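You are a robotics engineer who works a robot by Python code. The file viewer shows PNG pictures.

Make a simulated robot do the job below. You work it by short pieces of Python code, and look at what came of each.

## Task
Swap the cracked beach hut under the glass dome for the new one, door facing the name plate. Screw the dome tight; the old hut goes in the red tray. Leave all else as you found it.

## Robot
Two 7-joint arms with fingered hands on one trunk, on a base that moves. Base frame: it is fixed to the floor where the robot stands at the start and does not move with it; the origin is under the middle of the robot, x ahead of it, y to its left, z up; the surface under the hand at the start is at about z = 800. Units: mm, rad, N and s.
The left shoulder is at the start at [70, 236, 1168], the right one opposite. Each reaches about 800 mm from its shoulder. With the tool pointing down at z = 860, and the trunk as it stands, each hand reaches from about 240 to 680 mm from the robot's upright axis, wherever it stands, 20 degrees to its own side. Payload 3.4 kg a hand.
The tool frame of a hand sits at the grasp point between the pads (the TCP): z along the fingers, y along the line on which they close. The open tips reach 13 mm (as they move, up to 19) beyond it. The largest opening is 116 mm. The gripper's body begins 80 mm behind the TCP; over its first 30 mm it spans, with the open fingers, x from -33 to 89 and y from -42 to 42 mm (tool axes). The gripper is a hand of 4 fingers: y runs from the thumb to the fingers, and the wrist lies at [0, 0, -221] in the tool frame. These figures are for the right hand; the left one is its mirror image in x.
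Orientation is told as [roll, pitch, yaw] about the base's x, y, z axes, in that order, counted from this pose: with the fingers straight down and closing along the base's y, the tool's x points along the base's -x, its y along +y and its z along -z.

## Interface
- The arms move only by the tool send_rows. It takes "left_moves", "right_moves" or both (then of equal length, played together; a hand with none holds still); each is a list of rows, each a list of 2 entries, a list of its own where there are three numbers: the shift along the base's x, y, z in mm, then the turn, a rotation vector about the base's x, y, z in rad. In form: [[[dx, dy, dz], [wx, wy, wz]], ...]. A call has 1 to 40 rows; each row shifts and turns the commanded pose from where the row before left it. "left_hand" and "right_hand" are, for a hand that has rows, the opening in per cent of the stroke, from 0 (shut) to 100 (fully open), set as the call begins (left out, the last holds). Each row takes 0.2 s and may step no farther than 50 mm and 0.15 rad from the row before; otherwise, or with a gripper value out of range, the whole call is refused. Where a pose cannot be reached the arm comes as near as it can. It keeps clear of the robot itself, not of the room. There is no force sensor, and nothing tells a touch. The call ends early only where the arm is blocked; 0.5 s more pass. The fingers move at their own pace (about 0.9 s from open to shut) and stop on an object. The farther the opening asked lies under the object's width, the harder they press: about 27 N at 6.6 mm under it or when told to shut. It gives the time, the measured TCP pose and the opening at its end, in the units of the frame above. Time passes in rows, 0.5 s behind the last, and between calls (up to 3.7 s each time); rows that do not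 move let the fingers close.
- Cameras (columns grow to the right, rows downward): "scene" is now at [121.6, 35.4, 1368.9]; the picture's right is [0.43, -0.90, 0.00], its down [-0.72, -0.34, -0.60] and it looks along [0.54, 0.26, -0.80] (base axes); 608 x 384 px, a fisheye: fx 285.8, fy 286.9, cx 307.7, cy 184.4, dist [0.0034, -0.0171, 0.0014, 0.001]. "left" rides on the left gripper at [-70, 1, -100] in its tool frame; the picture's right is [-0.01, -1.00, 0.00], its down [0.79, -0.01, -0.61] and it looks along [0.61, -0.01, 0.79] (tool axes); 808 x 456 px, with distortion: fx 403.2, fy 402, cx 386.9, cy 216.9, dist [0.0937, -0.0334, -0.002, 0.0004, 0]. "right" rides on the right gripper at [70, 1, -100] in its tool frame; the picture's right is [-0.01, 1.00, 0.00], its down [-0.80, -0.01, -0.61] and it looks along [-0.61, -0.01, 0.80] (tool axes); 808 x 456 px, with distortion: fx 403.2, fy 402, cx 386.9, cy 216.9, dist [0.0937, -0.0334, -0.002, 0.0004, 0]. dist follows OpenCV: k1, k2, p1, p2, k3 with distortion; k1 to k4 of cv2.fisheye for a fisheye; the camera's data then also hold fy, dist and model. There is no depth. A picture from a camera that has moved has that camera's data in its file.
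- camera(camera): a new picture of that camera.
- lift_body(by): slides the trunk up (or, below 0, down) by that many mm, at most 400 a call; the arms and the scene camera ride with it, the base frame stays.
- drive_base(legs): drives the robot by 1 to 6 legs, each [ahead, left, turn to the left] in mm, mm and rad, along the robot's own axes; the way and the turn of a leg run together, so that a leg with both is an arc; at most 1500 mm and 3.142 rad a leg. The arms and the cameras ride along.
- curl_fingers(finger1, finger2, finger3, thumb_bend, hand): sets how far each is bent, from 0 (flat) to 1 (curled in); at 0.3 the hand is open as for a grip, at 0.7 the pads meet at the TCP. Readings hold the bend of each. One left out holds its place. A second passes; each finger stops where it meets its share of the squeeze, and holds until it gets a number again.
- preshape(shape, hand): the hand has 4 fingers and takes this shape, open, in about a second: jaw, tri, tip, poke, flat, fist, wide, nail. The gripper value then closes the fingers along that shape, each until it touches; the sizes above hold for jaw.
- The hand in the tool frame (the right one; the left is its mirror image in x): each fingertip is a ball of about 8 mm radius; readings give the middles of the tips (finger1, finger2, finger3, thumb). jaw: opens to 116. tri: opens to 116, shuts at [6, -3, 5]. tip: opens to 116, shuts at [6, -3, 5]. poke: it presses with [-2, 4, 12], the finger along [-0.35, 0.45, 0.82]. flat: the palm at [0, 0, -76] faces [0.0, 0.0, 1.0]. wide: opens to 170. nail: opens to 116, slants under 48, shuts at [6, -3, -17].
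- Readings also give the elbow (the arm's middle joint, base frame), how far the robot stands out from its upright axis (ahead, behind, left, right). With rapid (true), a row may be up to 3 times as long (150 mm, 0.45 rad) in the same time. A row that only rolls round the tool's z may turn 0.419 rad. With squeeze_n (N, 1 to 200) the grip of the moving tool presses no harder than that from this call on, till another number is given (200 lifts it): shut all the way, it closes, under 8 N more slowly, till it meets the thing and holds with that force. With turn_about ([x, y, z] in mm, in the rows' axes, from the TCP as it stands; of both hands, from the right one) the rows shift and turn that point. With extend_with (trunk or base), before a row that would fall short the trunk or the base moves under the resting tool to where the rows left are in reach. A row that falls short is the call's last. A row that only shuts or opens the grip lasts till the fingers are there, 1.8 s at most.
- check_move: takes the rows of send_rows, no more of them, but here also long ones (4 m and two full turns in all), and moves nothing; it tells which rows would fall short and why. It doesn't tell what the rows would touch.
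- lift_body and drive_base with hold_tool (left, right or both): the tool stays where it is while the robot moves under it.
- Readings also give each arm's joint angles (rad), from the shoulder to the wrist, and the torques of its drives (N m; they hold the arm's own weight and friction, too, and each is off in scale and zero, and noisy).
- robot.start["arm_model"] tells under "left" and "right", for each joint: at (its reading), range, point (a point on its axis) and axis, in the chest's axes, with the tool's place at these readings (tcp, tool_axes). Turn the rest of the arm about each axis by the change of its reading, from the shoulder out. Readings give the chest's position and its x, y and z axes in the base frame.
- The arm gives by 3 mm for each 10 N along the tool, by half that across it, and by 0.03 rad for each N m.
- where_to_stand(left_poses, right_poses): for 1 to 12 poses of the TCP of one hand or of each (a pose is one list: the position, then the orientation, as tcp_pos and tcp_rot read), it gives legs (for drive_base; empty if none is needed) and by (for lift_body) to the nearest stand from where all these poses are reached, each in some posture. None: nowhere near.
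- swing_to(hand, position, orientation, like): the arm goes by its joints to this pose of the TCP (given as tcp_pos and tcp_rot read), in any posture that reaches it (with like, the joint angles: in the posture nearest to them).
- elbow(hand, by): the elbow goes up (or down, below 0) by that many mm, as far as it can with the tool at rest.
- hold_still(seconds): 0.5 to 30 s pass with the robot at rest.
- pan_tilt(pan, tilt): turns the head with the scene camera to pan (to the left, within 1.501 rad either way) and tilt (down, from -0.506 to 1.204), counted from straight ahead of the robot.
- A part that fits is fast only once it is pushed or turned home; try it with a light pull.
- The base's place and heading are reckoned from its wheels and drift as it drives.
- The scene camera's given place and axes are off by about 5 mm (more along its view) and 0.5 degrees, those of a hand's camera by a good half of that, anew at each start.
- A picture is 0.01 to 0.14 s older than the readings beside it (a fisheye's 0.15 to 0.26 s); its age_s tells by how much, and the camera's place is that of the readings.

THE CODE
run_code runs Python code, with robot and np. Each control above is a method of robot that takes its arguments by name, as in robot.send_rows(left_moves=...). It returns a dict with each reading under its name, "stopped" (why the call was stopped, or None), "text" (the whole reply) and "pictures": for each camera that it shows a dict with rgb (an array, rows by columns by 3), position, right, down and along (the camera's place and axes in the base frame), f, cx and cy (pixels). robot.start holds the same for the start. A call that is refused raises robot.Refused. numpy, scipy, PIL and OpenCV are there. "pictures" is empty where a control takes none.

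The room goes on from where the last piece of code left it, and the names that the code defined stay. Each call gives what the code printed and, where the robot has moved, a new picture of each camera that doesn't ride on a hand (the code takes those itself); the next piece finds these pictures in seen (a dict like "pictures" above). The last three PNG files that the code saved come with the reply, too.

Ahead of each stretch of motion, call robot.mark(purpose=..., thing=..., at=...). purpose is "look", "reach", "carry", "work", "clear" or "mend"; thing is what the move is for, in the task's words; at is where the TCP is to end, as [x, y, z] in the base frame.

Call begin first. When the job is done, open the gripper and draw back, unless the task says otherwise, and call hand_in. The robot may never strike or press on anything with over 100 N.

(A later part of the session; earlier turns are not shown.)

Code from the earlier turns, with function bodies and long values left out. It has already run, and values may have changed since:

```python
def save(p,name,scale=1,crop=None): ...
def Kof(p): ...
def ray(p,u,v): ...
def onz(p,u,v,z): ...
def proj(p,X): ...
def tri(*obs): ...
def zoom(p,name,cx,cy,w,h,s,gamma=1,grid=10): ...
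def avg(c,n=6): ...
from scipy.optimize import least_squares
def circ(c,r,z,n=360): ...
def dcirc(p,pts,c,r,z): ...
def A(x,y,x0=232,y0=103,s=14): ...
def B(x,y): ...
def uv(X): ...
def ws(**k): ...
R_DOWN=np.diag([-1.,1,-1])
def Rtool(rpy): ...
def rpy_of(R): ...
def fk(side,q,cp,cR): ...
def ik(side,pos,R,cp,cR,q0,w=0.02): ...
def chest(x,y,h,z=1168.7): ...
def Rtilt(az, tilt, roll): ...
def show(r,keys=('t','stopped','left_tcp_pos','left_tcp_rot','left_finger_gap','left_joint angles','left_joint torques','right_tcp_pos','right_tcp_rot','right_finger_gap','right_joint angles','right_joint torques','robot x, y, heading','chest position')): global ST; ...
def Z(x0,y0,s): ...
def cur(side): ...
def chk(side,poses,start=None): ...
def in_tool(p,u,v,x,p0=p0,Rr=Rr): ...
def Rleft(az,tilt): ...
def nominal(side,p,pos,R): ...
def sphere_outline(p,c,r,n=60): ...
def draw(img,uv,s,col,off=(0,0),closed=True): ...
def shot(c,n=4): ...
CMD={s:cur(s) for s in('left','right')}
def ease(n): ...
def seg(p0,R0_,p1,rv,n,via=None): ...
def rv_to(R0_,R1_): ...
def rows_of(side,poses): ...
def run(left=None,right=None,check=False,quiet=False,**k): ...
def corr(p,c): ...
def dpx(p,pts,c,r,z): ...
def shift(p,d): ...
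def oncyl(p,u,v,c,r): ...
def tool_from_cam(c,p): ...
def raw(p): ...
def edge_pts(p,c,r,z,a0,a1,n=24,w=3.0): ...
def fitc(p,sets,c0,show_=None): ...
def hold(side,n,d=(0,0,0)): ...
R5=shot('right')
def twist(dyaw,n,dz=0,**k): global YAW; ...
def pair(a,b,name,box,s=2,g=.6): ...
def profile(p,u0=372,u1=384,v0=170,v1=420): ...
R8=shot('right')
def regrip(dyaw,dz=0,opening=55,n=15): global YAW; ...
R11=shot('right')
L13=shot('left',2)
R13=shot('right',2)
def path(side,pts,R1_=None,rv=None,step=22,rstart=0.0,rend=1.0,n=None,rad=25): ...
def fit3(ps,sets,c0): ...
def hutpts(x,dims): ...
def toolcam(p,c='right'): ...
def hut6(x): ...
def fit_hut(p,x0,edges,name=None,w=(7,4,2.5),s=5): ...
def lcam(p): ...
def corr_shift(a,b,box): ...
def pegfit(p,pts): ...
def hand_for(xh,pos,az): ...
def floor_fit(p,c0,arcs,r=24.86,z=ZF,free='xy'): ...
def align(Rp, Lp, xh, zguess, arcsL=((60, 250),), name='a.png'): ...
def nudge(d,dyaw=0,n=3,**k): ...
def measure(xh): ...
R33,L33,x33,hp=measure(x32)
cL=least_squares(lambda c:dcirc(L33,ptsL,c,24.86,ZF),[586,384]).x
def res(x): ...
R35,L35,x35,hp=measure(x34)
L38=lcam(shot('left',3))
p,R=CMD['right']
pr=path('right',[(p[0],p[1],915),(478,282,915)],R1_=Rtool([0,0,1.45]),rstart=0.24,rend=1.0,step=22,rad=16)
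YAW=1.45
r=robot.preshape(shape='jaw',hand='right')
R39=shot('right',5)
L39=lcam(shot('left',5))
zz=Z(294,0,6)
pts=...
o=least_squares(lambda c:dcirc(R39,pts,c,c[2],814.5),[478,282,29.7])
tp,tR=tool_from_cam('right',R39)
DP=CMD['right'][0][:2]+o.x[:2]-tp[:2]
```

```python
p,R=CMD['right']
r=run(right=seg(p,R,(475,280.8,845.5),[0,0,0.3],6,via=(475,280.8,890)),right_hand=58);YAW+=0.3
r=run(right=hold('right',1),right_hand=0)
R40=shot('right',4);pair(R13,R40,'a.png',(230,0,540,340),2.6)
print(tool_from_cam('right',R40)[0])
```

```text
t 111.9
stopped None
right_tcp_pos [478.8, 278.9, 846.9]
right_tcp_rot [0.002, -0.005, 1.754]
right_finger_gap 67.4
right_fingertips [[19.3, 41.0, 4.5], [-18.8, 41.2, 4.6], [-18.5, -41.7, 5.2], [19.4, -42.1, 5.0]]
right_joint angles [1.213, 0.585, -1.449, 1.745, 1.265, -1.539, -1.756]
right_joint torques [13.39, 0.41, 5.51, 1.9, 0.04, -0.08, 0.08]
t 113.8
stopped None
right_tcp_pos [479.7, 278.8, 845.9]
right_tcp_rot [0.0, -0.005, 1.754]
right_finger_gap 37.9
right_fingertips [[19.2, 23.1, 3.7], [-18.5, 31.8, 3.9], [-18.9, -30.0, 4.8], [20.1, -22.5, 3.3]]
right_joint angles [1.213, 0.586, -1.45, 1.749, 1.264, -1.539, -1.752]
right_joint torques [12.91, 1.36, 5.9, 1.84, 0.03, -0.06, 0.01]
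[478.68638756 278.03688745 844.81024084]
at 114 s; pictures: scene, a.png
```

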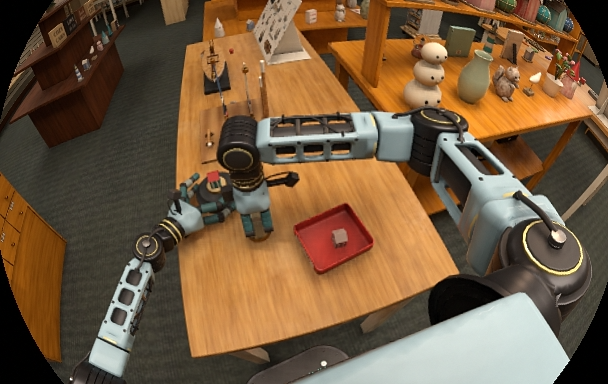

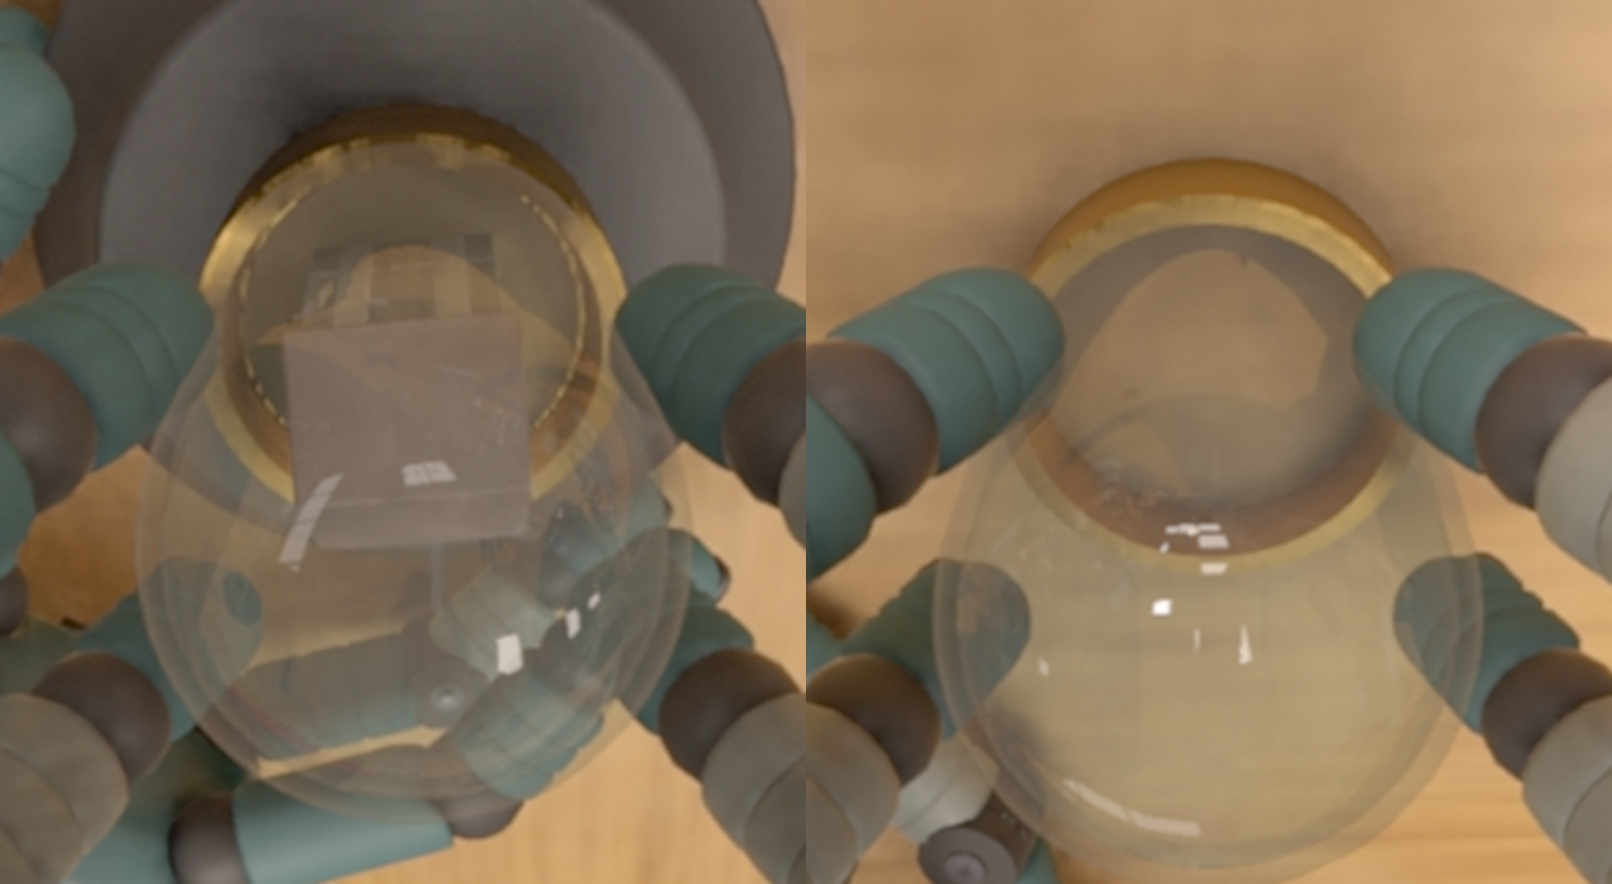

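```python
print(zoom(R40,'a.png',385,140,200,190,6,0.7,10));print(zoom(R5,'b.png',385,120,200,190,6,0.7,10))
```

```text
(285, 45)
(285, 25)
at 114 s; pictures: a.png, b.png
```

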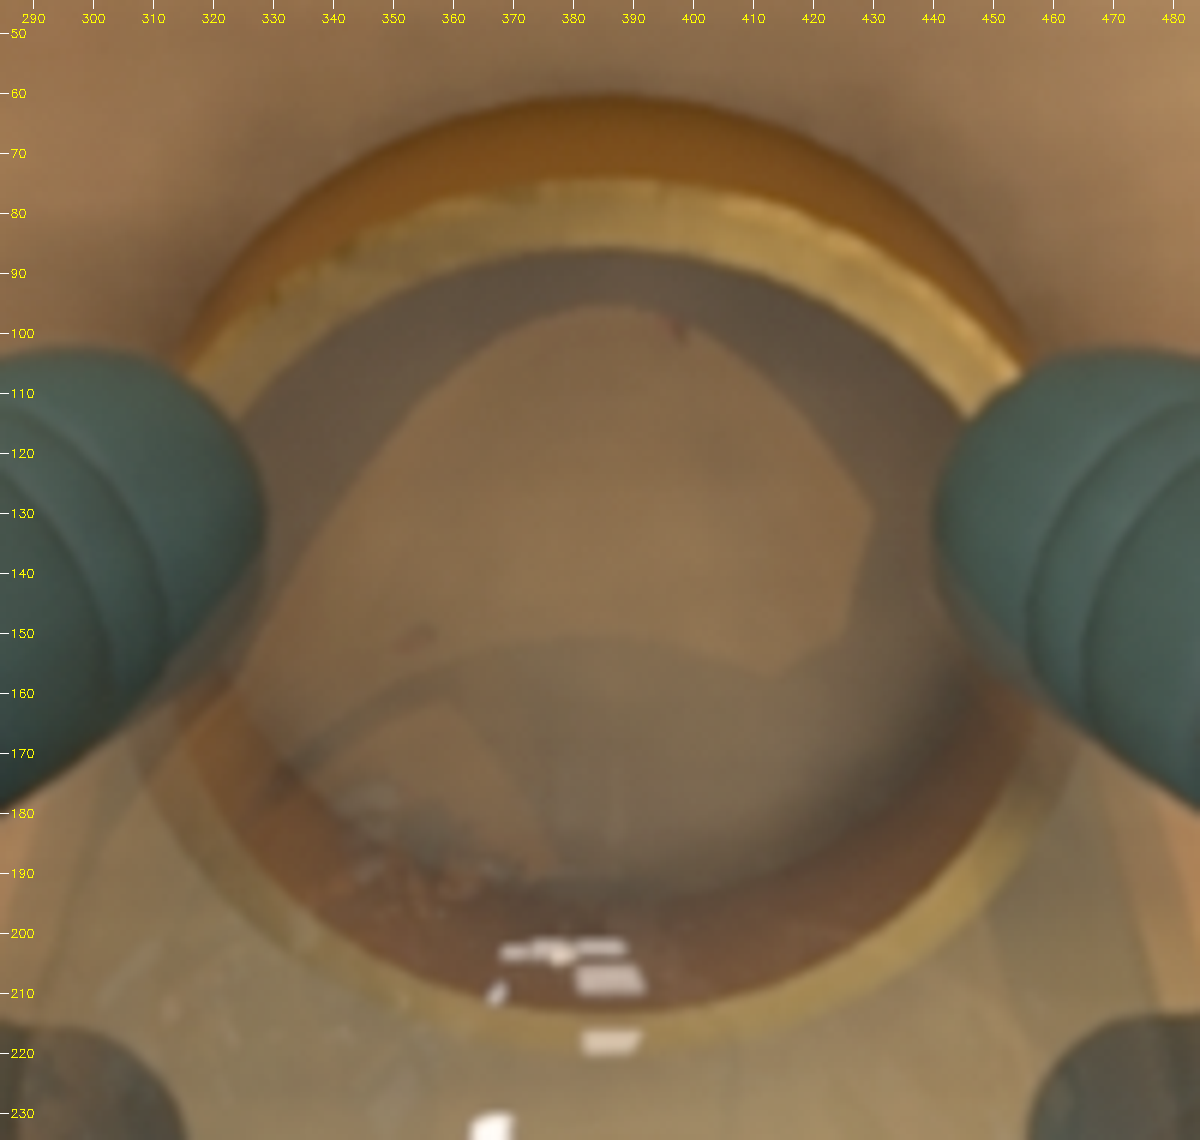

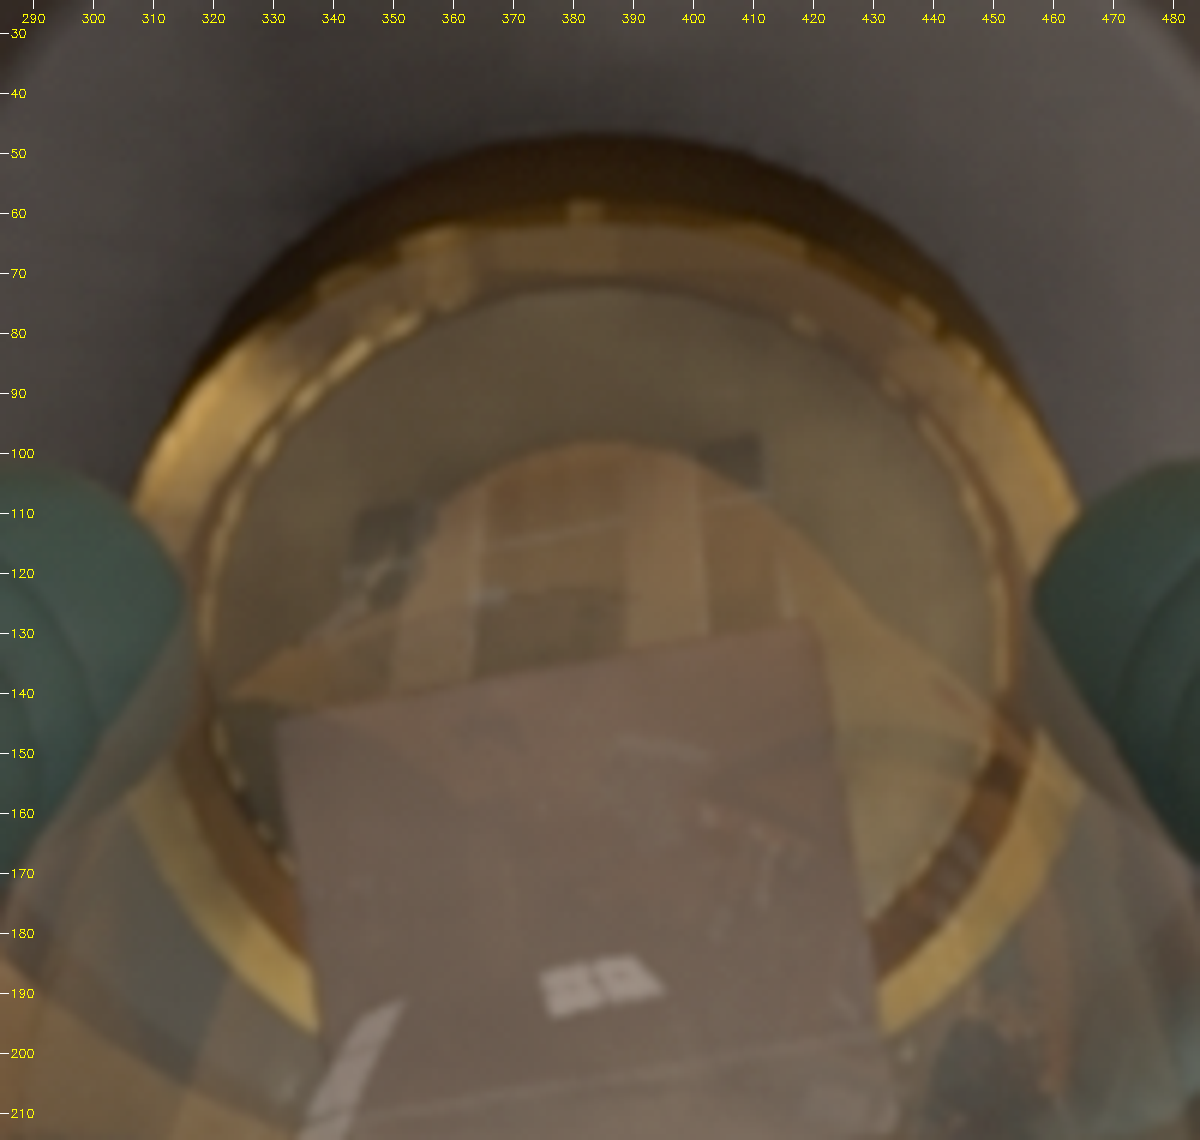

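```python
def collar(p,top,bot):
    T=toolcam(p)
    o=least_squares(lambda c:dcirc(T,top,c,29.7,c[2])+dcirc(T,bot,c,29.7,c[2]-c[3]),[0,0,-33,14.5]);return o.x.round(2),np.abs(o.fun).max().round(2)
za=Z(285,45,6);zb=Z(285,25,6)
print(collar(R40,za([(185,372),(290,270),(430,202),(605,177),(780,205),(920,272),(1022,372),(1085,730),(1000,885),(850,1000),(690,1050),(480,1040),(300,955),(170,820)]),za([(250,258),(350,172),(470,115),(610,95),(750,115),(870,172),(970,260)])))
print(collar(R5,zb([(135,505),(200,385),(320,280),(440,222),(590,200),(760,225),(920,305),(1030,420),(1080,510),(1080,795),(1000,930),(885,1035),(315,1030),(200,925),(130,800)]),zb([(240,305),(340,210),(470,148),(600,130),(740,152),(870,215),(970,310)])))
```

```text
(array([  2.89,   0.83, -30.66,  12.92]), np.float64(0.39))
(array([ -1.27,   0.6 , -32.24,  12.26]), np.float64(0.34))
at 114 s; pictures: none, as the robot has not moved
```

```python
robot.mark(purpose='mend',thing='glass dome (centre the grip)',at=[475,284,846])
p,R=CMD['right'];d=3.6*np.array([np.cos(YAW),np.sin(YAW),0])
r=run(right=[(p,R),(p+d*.6,R),(p+d,R)],right_hand=48,quiet=True)
R41=shot('right',3)
print(zoom(R41,'a.png',385,130,200,190,6,0.7,10))
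```

```text
t 115.6
stopped None
(285, 35)
at 116 s; pictures: scene, a.png
```

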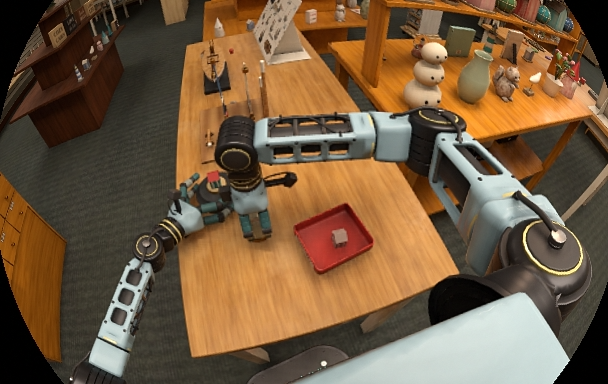

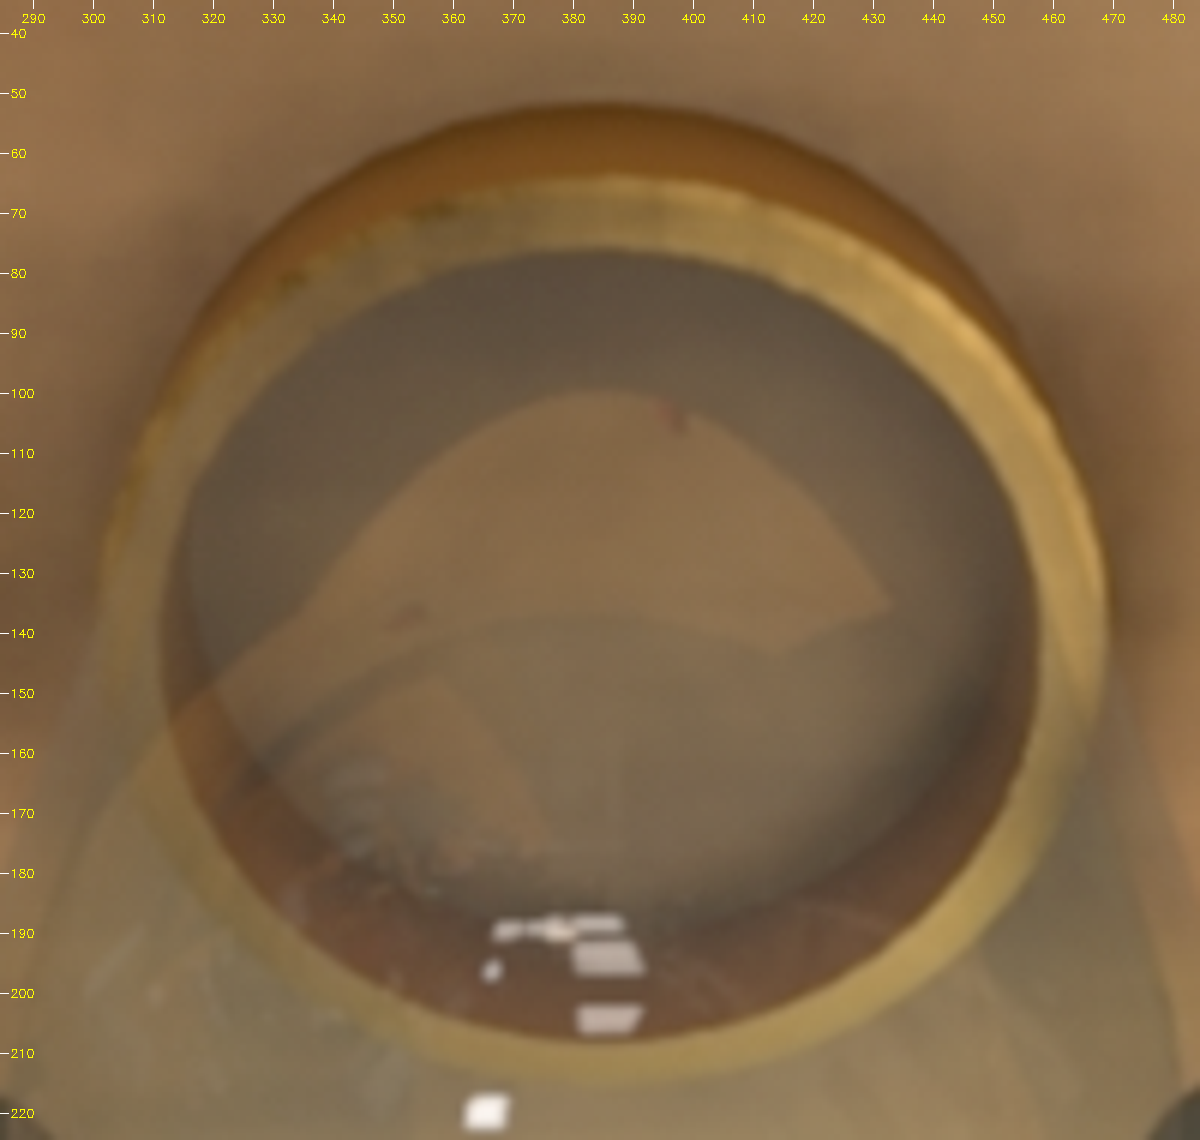

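```python
za=Z(285,35,6)
c41,e=collar(R41,za([(102,560),(150,420),(290,272),(430,202),(605,175),(780,208),(920,282),(1035,410),(1108,620),(1085,790),(1000,940),(850,1035),(610,1087),(420,1050),(230,935)]),za([(250,255),(350,172),(470,120),(600,102),(750,125),(870,182),(970,270)]));print(c41,e)
Rz=CMD['right'][1]@R_DOWN.T;d=Rz@np.array([c41[0]+1.0,c41[1]-0.6,0]);d[2]=0;print(d)
r=run(right=hold('right',2,d),right_hand=0)
r=robot.hold_still(seconds=0.5);show(r,('right_fingertips','right_finger_gap'))
R42=shot('right',3);pair(R5,R42,'a.png',(230,0,540,340),2.6)
```

```text
[ -0.42   0.72 -29.19  12.66] 1.02
[-0.22146103  0.54932232  0.        ]
t 117.1
stopped None
right_tcp_pos [476.4, 283.0, 846.0]
right_tcp_rot [0.0, -0.004, 1.754]
right_finger_gap 40.7
right_fingertips [[18.6, 25.9, 4.2], [-19.2, 28.9, 4.0], [-19.5, -28.3, 4.3], [20.3, -25.4, 3.5]]
right_joint angles [1.215, 0.569, -1.45, 1.74, 1.262, -1.543, -1.745]
right_joint torques [13.69, 0.58, 6.25, 1.9, 0.1, -0.01, 0.03]
right_fingertips [[18.6, 25.9, 4.2], [-19.2, 28.9, 4.0], [-19.5, -28.3, 4.3], [20.3, -25.4, 3.5]]
right_finger_gap 40.7
at 118 s; pictures: scene, a.png
```

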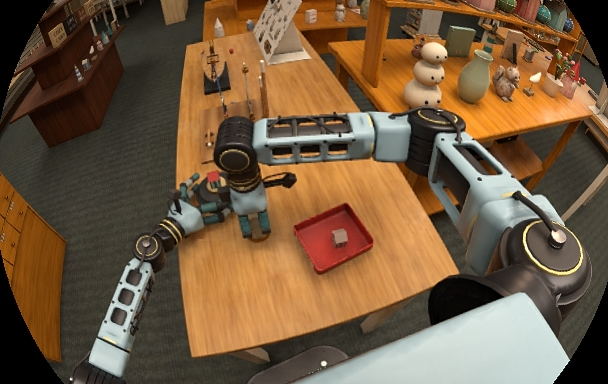

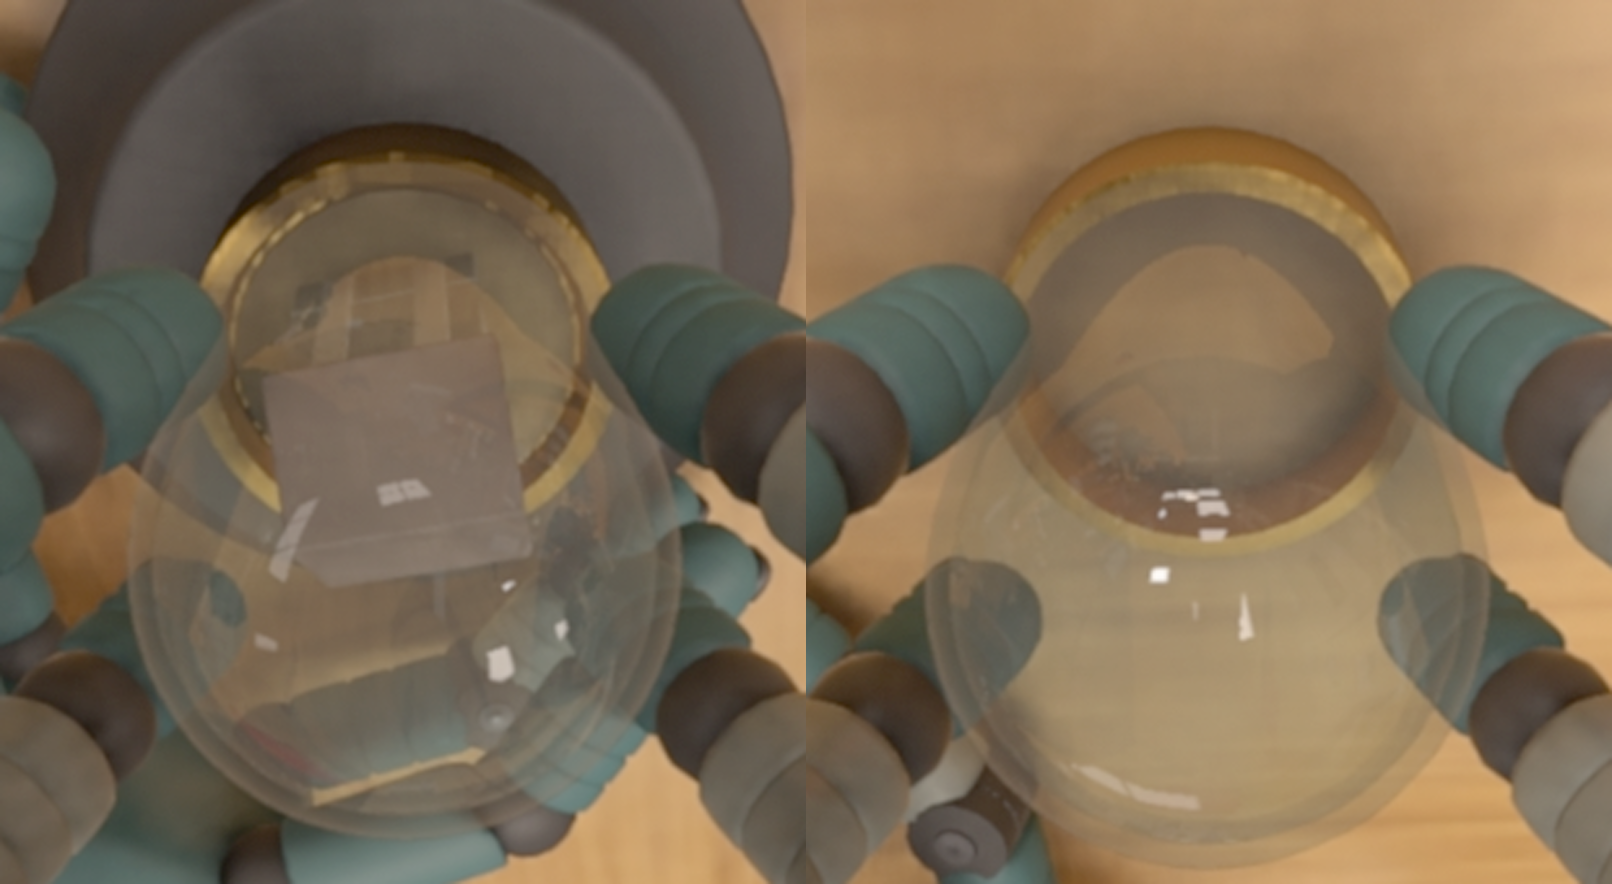

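```python
robot.mark(purpose='carry',thing='glass dome',at=[585,386,884])
p,R=CMD['right']
pr=path('right',[(p[0],p[1],900),(520,325,950),(584.8,386.3,952),(584.8,386.3,936)],rv=[0,0,2.4-YAW],rstart=0.1,rend=0.85,step=16,rad=20)
run(right=pr,check=True)
r=run(right=pr);YAW=2.4
R43=shot('right',5);L43=lcam(shot('left',3));pair(R42,R43,'b.png',(230,0,540,340),2.6)
print(zoom(R43,'a.png',385,110,220,220,5,0.7,10));save(L43,'l.png',1.2)
```

```text
{'right_moves': (17, np.float64(14.9), np.float64(0.056))}
every row is in reach
right fingertips at the last pose, as now bent (base frame): [[583.0, 353.0, 933.0], [553.0, 376.0, 933.0], [592.0, 419.0, 933.0], [618.0, 390.0, 934.0]]
t 122.6
stopped None
right_tcp_pos [585.5, 385.6, 936.2]
right_tcp_rot [0.0, -0.002, 2.402]
right_finger_gap 40.7
right_fingertips [[18.6, 25.9, 4.2], [-19.2, 28.9, 4.0], [-19.5, -28.3, 4.3], [19.7, -24.9, 3.4]]
right_joint angles [1.471, 0.056, -1.372, 0.789, 1.365, -1.632, -2.836]
right_joint torques [17.45, 0.41, 3.92, 1.34, 0.11, -0.02, 0.01]
(275, 0)
at 123 s; pictures: scene, b.png, a.png, l.png
```

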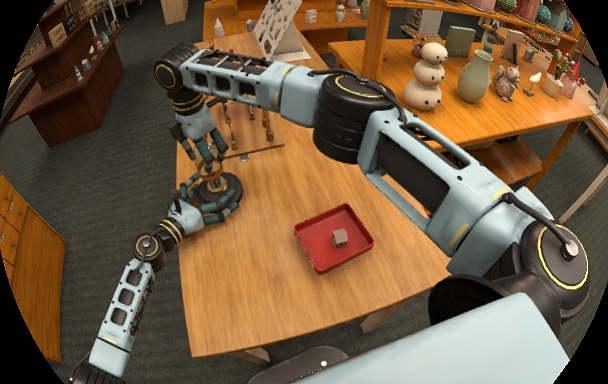

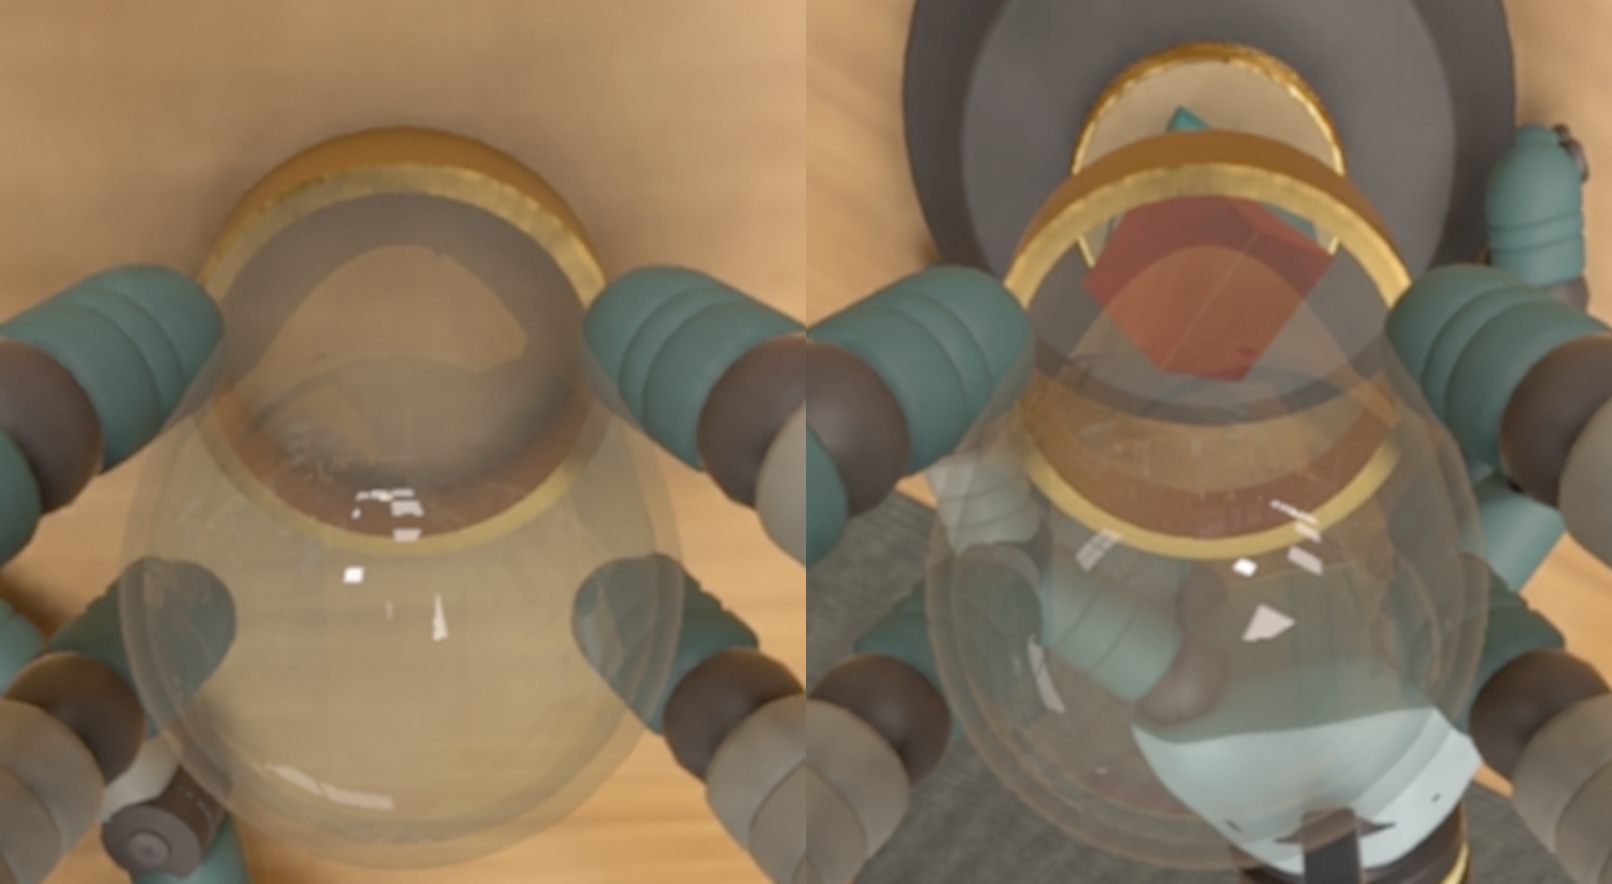

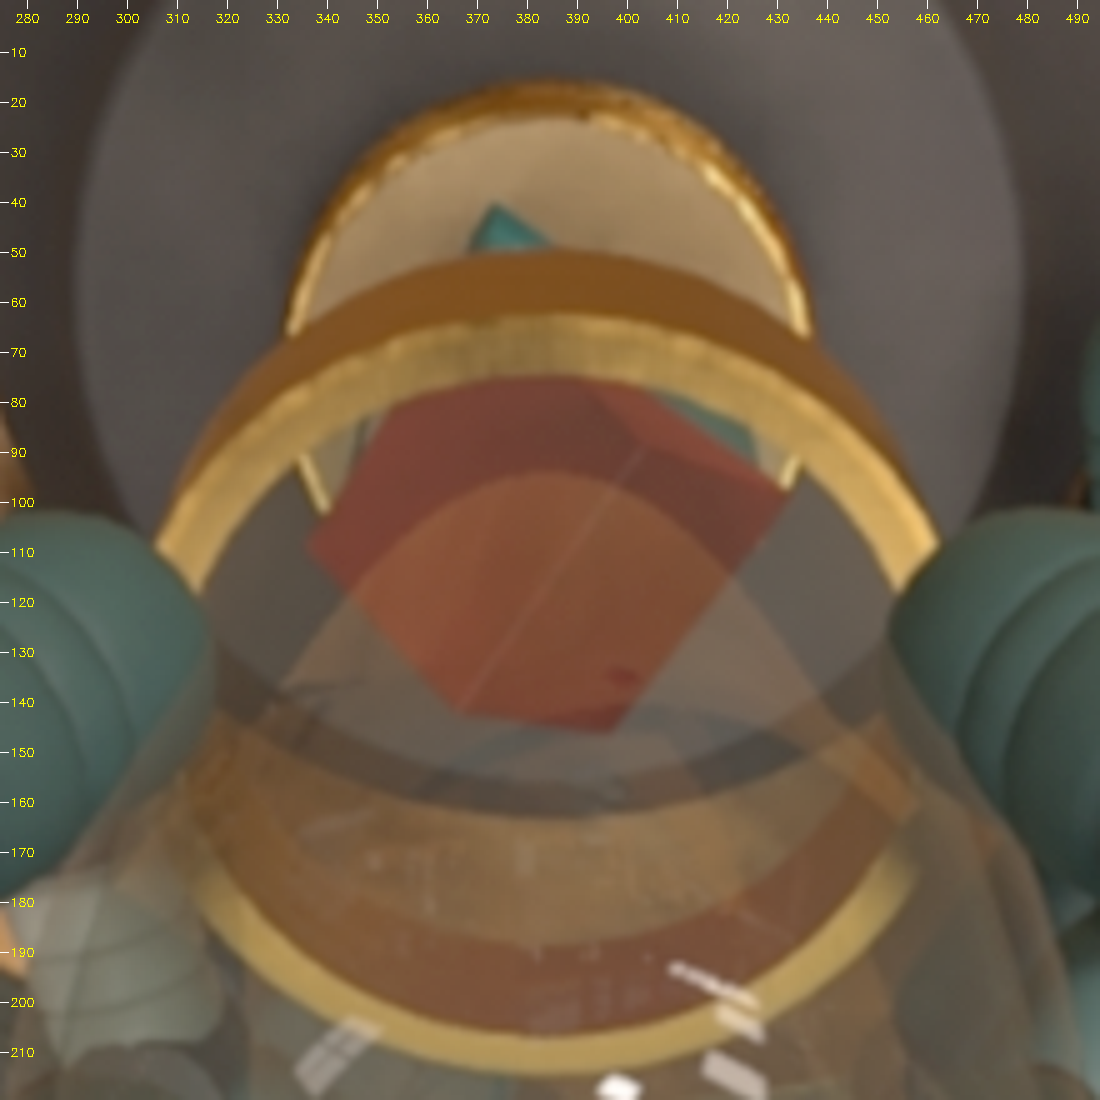

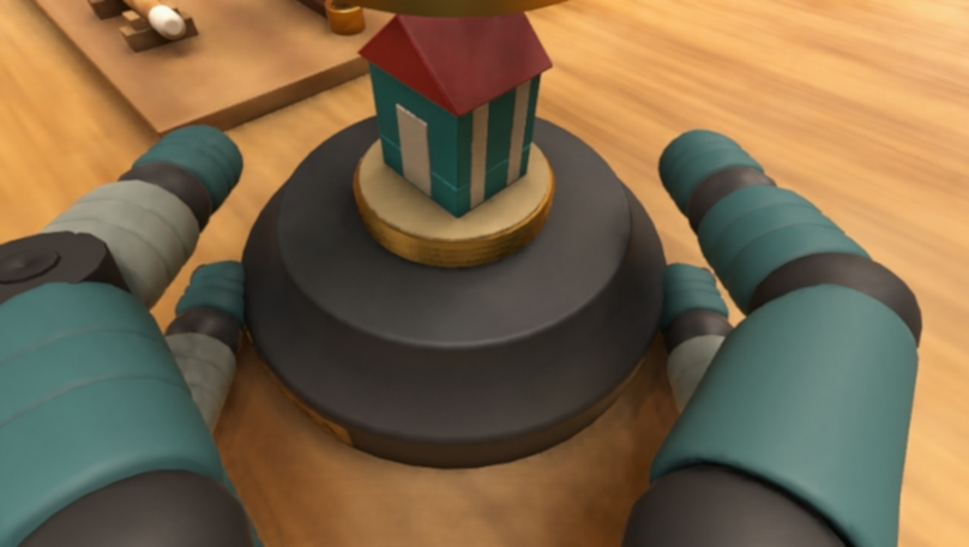

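```python
za=Z(275,0,5)
top=za([(157,545),(230,440),(330,368),(440,325),(555,313),(680,332),(790,385),(880,460),(940,545),(915,890),(830,985),(700,1052),(555,1075),(400,1050),(270,980),(195,900)])
o=least_squares(lambda c:dcirc(R43,top,c,29.7,c[2]),[585,385,905]);cd=o.x;print('collar top',cd.round(2),np.abs(o.fun).max().round(2))
fl_=za([(303,320),(330,240),(390,170),(470,128),(550,117),(640,135),(720,190),(775,260),(795,330),(310,455),(330,505),(795,455),(778,490)])
o=least_squares(lambda c:dcirc(R43,fl_,c,24.86,839.5),[585,385]);print('boss',o.x.round(2),np.abs(o.fun).max().round(2));cb=o.x
st=za([(135,20),(90,140),(75,290),(90,420),(125,510),(965,20),(1010,130),(1023,280),(1005,410),(975,490)])
o=least_squares(lambda c:dcirc(R43,st,c,46.7,831),[585,385]);print('step',o.x.round(2),np.abs(o.fun).max().round(2))
print('offset',(cd[:2]-cb).round(2),tool_from_cam('right',R43)[0].round(1))
```

```text
collar top [587.26 383.64 905.25] 0.26
boss [588.43 383.03] 1.09
step [589.8 381.9] 0.96
offset [-1.18  0.61] [586.9 384.5 934.5]
at 123 s; pictures: none, as the robot has not moved
```

```python
p,R=CMD['right']
r=run(right=seg(p,R,p+[0.6,-0.3,-47],[0,0,0],8))
R44=shot('right',5);L44=lcam(shot('left',5))
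print(zoom(R44,'a.png',385,110,220,220,5,0.7,10));print(zoom(L44,'b.png',378,150,240,220,5,0.7,10))
```

```text
t 124.9
stopped None
right_tcp_pos [586.5, 384.2, 891.0]
right_tcp_rot [0.0, -0.002, 2.402]
right_finger_gap 40.6
right_fingertips [[18.6, 25.9, 4.2], [-19.2, 28.9, 4.0], [-19.5, -28.3, 4.3], [18.7, -25.5, 2.8]]
right_joint angles [1.405, 0.047, -1.428, 0.759, 1.361, -1.539, -2.848]
right_joint torques [17.19, 0.4, 3.95, 1.42, 0.08, -0.01, 0.03]
(275, 0)
(258, 40)
at 125 s; pictures: scene, a.png, b.png
```

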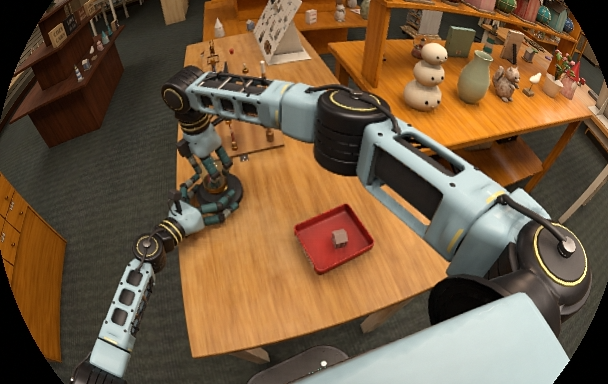

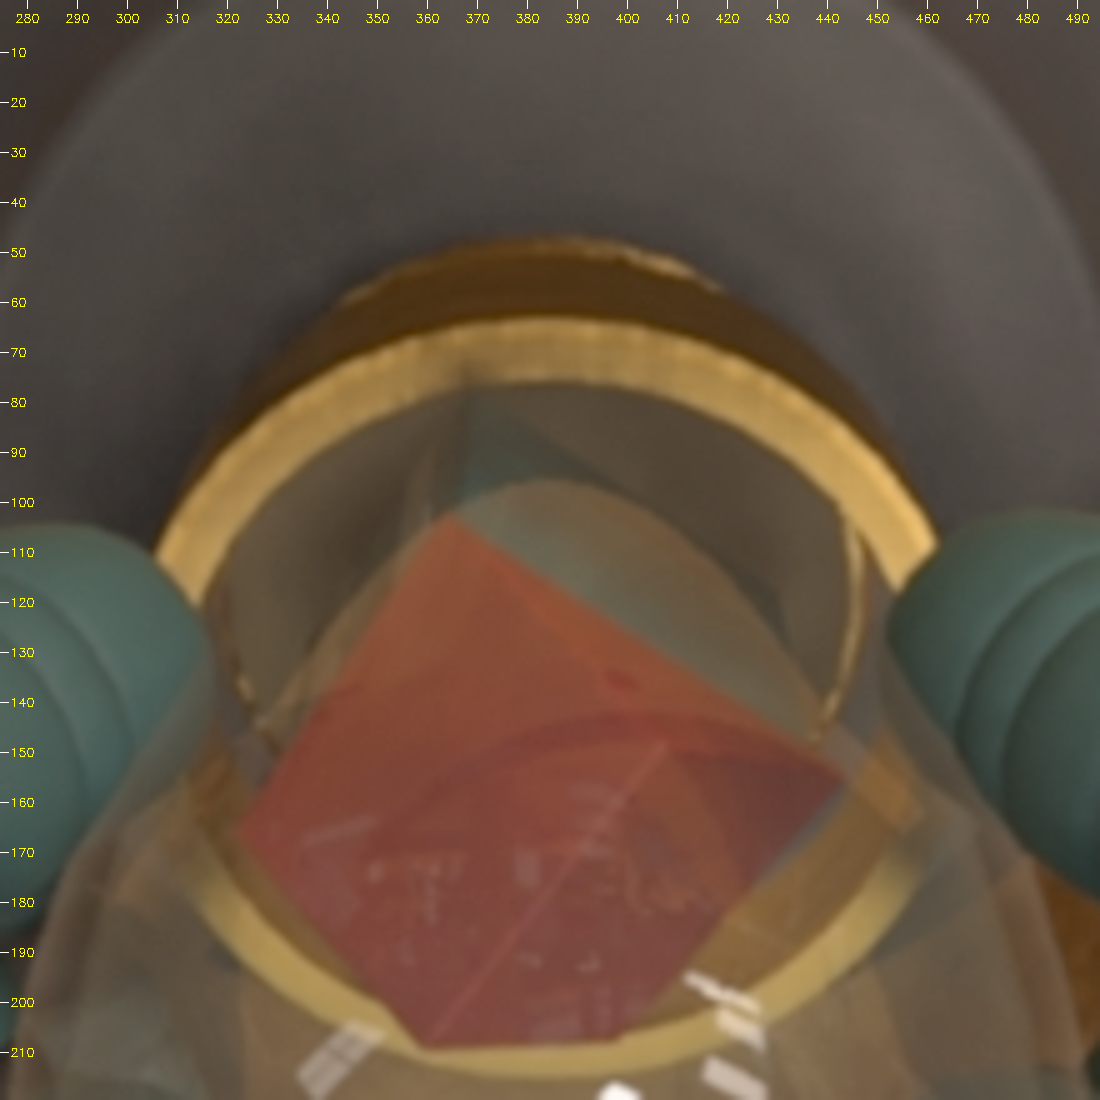

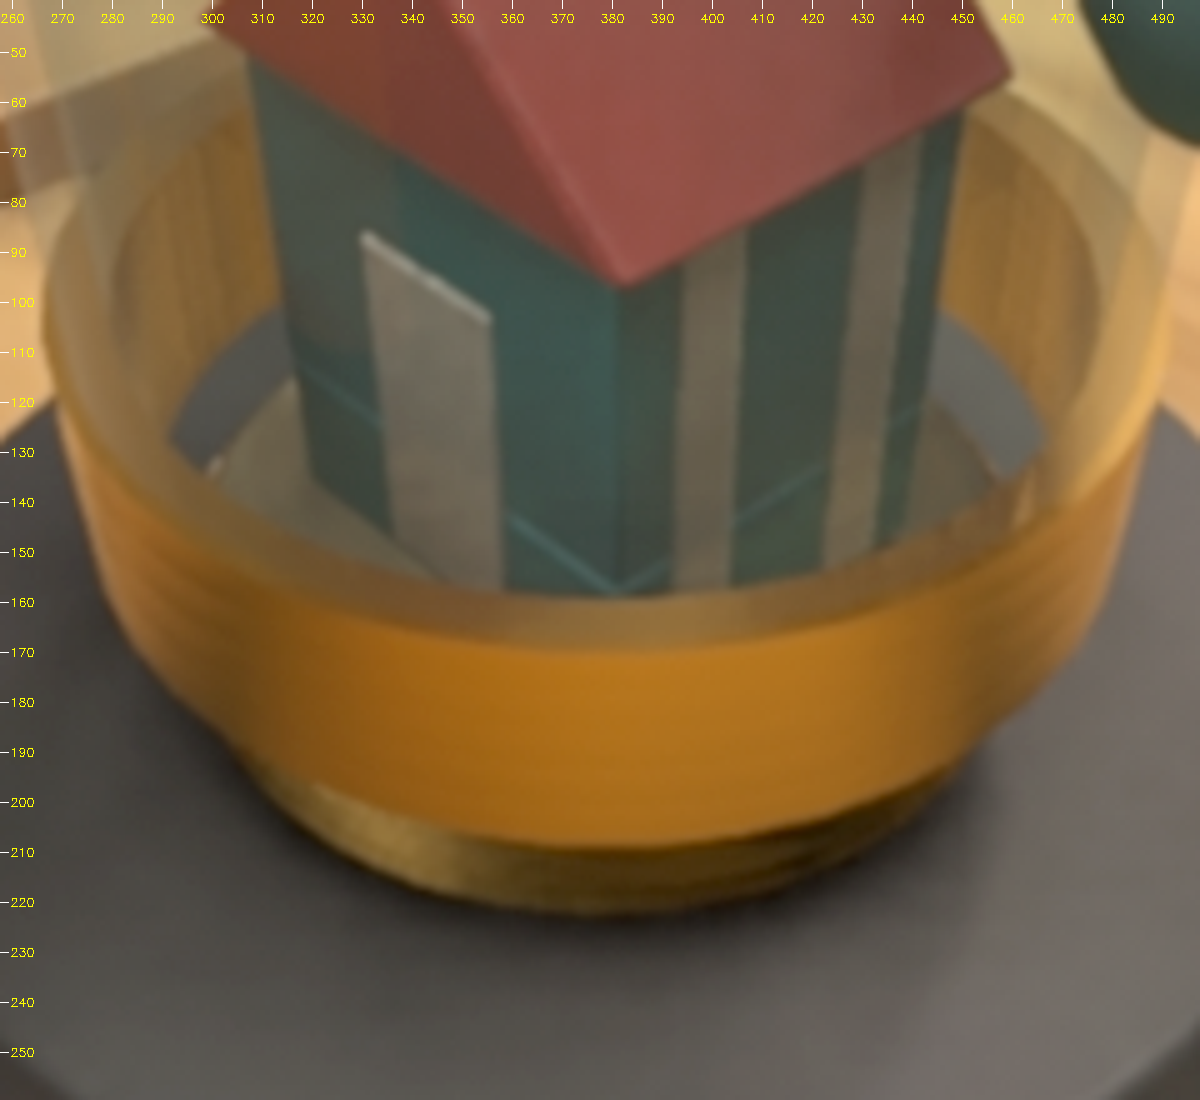

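```python
zb=Z(258,40,5)
topL=zb([(43,320),(75,205),(160,100),(85,460),(200,560),(400,635),(620,657),(850,625),(1030,545),(1130,440),(1170,310),(1120,185),(1010,90)])
botL=zb([(135,640),(220,728),(400,817),(600,848),(800,820),(970,750),(1075,655)])
bossL=zb([(290,830),(420,890),(600,914),(780,890),(900,830)])
o=least_squares(lambda c:dcirc(L44,topL,c,29.7,c[2])+dcirc(L44,botL,c,29.7,c[3]),[586,384,858,844]);print('collar',o.x.round(2),np.abs(o.fun).max().round(2));cd=o.x
s=corr_shift(L33,L44,(225,260,535,410));print('plinth shift px since L33',s,'boss was',cL.round(2))
# same fit on the engaged dome for the bias
L13c=lcam(L13)
t13=edge_pts(L13c,(585.9,384.3),29.7,848.6,100,260,w=1.5);b13=edge_pts(L13c,(585.9,384.3),29.7,835.3,110,190,w=1.0)
zoom(L13,'a.png',378,160,240,220,5,0.7,10)
top=za([(157,553),(230,445),(330,372),(440,330),(555,318),(680,335),(790,387),(880,462),(938,545),(915,890),(830,988),(700,1055),(555,1077),(400,1052),(270,983),(195,903)])
o=least_squares(lambda c:dcirc(R44,top,c,29.7,c[2]),[585,385,860]);print('R collar',o.x.round(2))
st=za([(5,255),(70,120),(180,5),(900,5),(1000,105),(1060,205),(1097,320)])
for z in(830,831,832):print('R step',z,least_squares(lambda c:dcirc(R44,st,c,c[2],z),[585,385,46.7]).x.round(2))
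```

```text
collar [581.98 385.99 859.1  846.6 ] 0.99
plinth shift px since L33 [ 0.36 -1.9 ] boss was [586.5  383.79]
R collar [586.59 383.22 860.29]
R step 830 [589.2  381.76  45.51]
R step 831 [589.5  381.47  45.22]
R step 832 [589.8  381.18  44.94]
at 125 s; pictures: a.png
```

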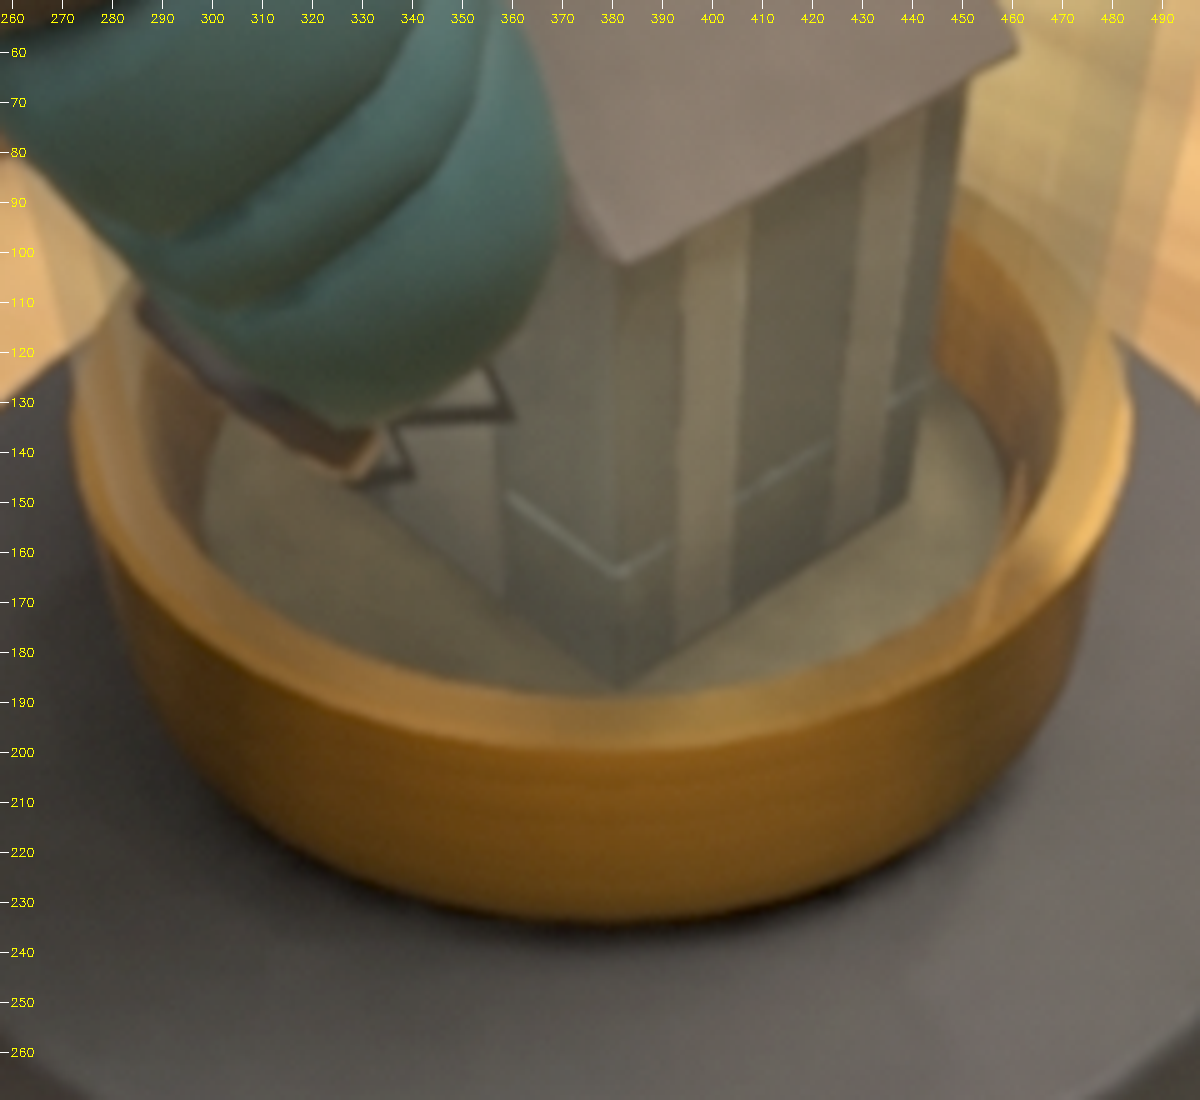

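```python
z13=Z(258,50,5)
t13=z13([(72,400),(90,500),(170,605),(370,720),(600,750),(850,722),(1040,610),(1118,490),(1133,420),(1110,320),(1040,240)])
b13=z13([(150,700),(250,830),(420,900),(600,922),(800,895),(980,795),(1060,690)])
o=least_squares(lambda c:dcirc(L13c,t13,c,29.7,c[2])+dcirc(L13c,b13,c,29.7,c[3]),[586,384,848,835]);print('collar L13',o.x.round(2),np.abs(o.fun).max().round(2));c13=o.x
LS=[(60.5,814.9,90,110),(60.5,814.9,190,225),(46.5,831.1,130,200),(60.5,799.6,140,180)]
p13=fitc(L13c,LS,np.array([585.5,384.5]))[0];p44=fitc(L44,LS,np.array([587.,383.5]))[0];print(p13,p44)
print('bias',(c13[:2]-p13).round(2),'now',(cd[:2]-p44).round(2),'-> offset',(cd[:2]-p44-c13[:2]+p13).round(2),'dz',(cd[2]-c13[2]).round(2))
# right camera: engaged (R8, same yaw) against now
for nm,p in(('R8',R8),('R11',R11),('R44',R44)):
    T=toolcam(p);zt={'R8':831-882.2,'R11':831-884.4,'R44':831-890.3}[nm]
    best=None
    for x0 in(-3,-1,1):
        q=edge_pts(T,(x0,.6),46.7,zt,105,150,w=2.5)+edge_pts(T,(x0,.6),46.7,zt,210,255,w=2.5)
        o=least_squares(lambda c:dcirc(T,q,c,46.7,zt),[x0,0],loss='soft_l1',f_scale=.2)
        if best is None or o.cost<best.cost:best=o
    print(nm,'plinth in tool frame',best.x.round(2),np.median(np.abs(best.fun)).round(2))
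T=toolcam(R44);print('collar in tool',least_squares(lambda c:dcirc(T,top,c,29.7,c[2]),[0,0,-30]).x.round(2))
```

```text
collar L13 [582.6  385.83 848.87 835.62] 0.51
[583.35 385.62] [585.35 384.65]
bias [-0.75  0.21] now [-3.37  1.34] -> offset [-2.62  1.13] dz 10.23
R8 plinth in tool frame [-0.88  0.67] 0.07
R11 plinth in tool frame [-1.76  0.97] 0.09
R44 plinth in tool frame [-1.88 -0.38] 0.07
collar in tool [ -0.7    0.43 -29.37]
at 125 s; pictures: none, as the robot has not moved
```

```python
p,R=CMD['right'];d=np.array([1.75,-0.75,0])
r=run(right=[(p+d*f-[0,0,z],R) for f,z in((.6,1),(1,3),(1,5.5),(1,8),(1,10),(1,11))])
L45=lcam(shot('left',4));R45=shot('right',3)
pair(L13,L45,'a.png',(258,50,498,270),3.3)
for q in(L13,L45):print([(int(a),float(b)) for a,b in profile(q)])
print(CMD['right'][0])
```

```text
t 126.8
stopped None
right_tcp_pos [589.3, 383.6, 881.4]
right_tcp_rot [-0.001, -0.008, 2.403]
right_finger_gap 40.6
right_fingertips [[18.6, 25.9, 4.2], [-19.2, 28.9, 4.0], [-19.5, -28.3, 4.3], [18.8, -26.5, 4.1]]
right_joint angles [1.391, 0.031, -1.428, 0.721, 1.356, -1.522, -2.873]
right_joint torques [14.82, -0.37, 2.67, 1.3, 0.18, 0.18, 0.02]
[(189, 11.8), (196, 3.8), (200, 9.9), (204, 3.5), (211, 2.5), (233, 13.3), (239, 9.8), (292, 6.2), (296, 14.5), (373, 6.0), (395, 3.3), (399, 36.9), (404, 2.7)]
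[(179, 7.1), (191, 7.3), (196, 4.4), (203, 3.3), (225, 14.8), (231, 9.3), (284, 8.2), (288, 16.0), (364, 6.8), (386, 3.4), (390, 36.1)]
[587.15 385.25 878.  ]
at 127 s; pictures: scene, a.png
```

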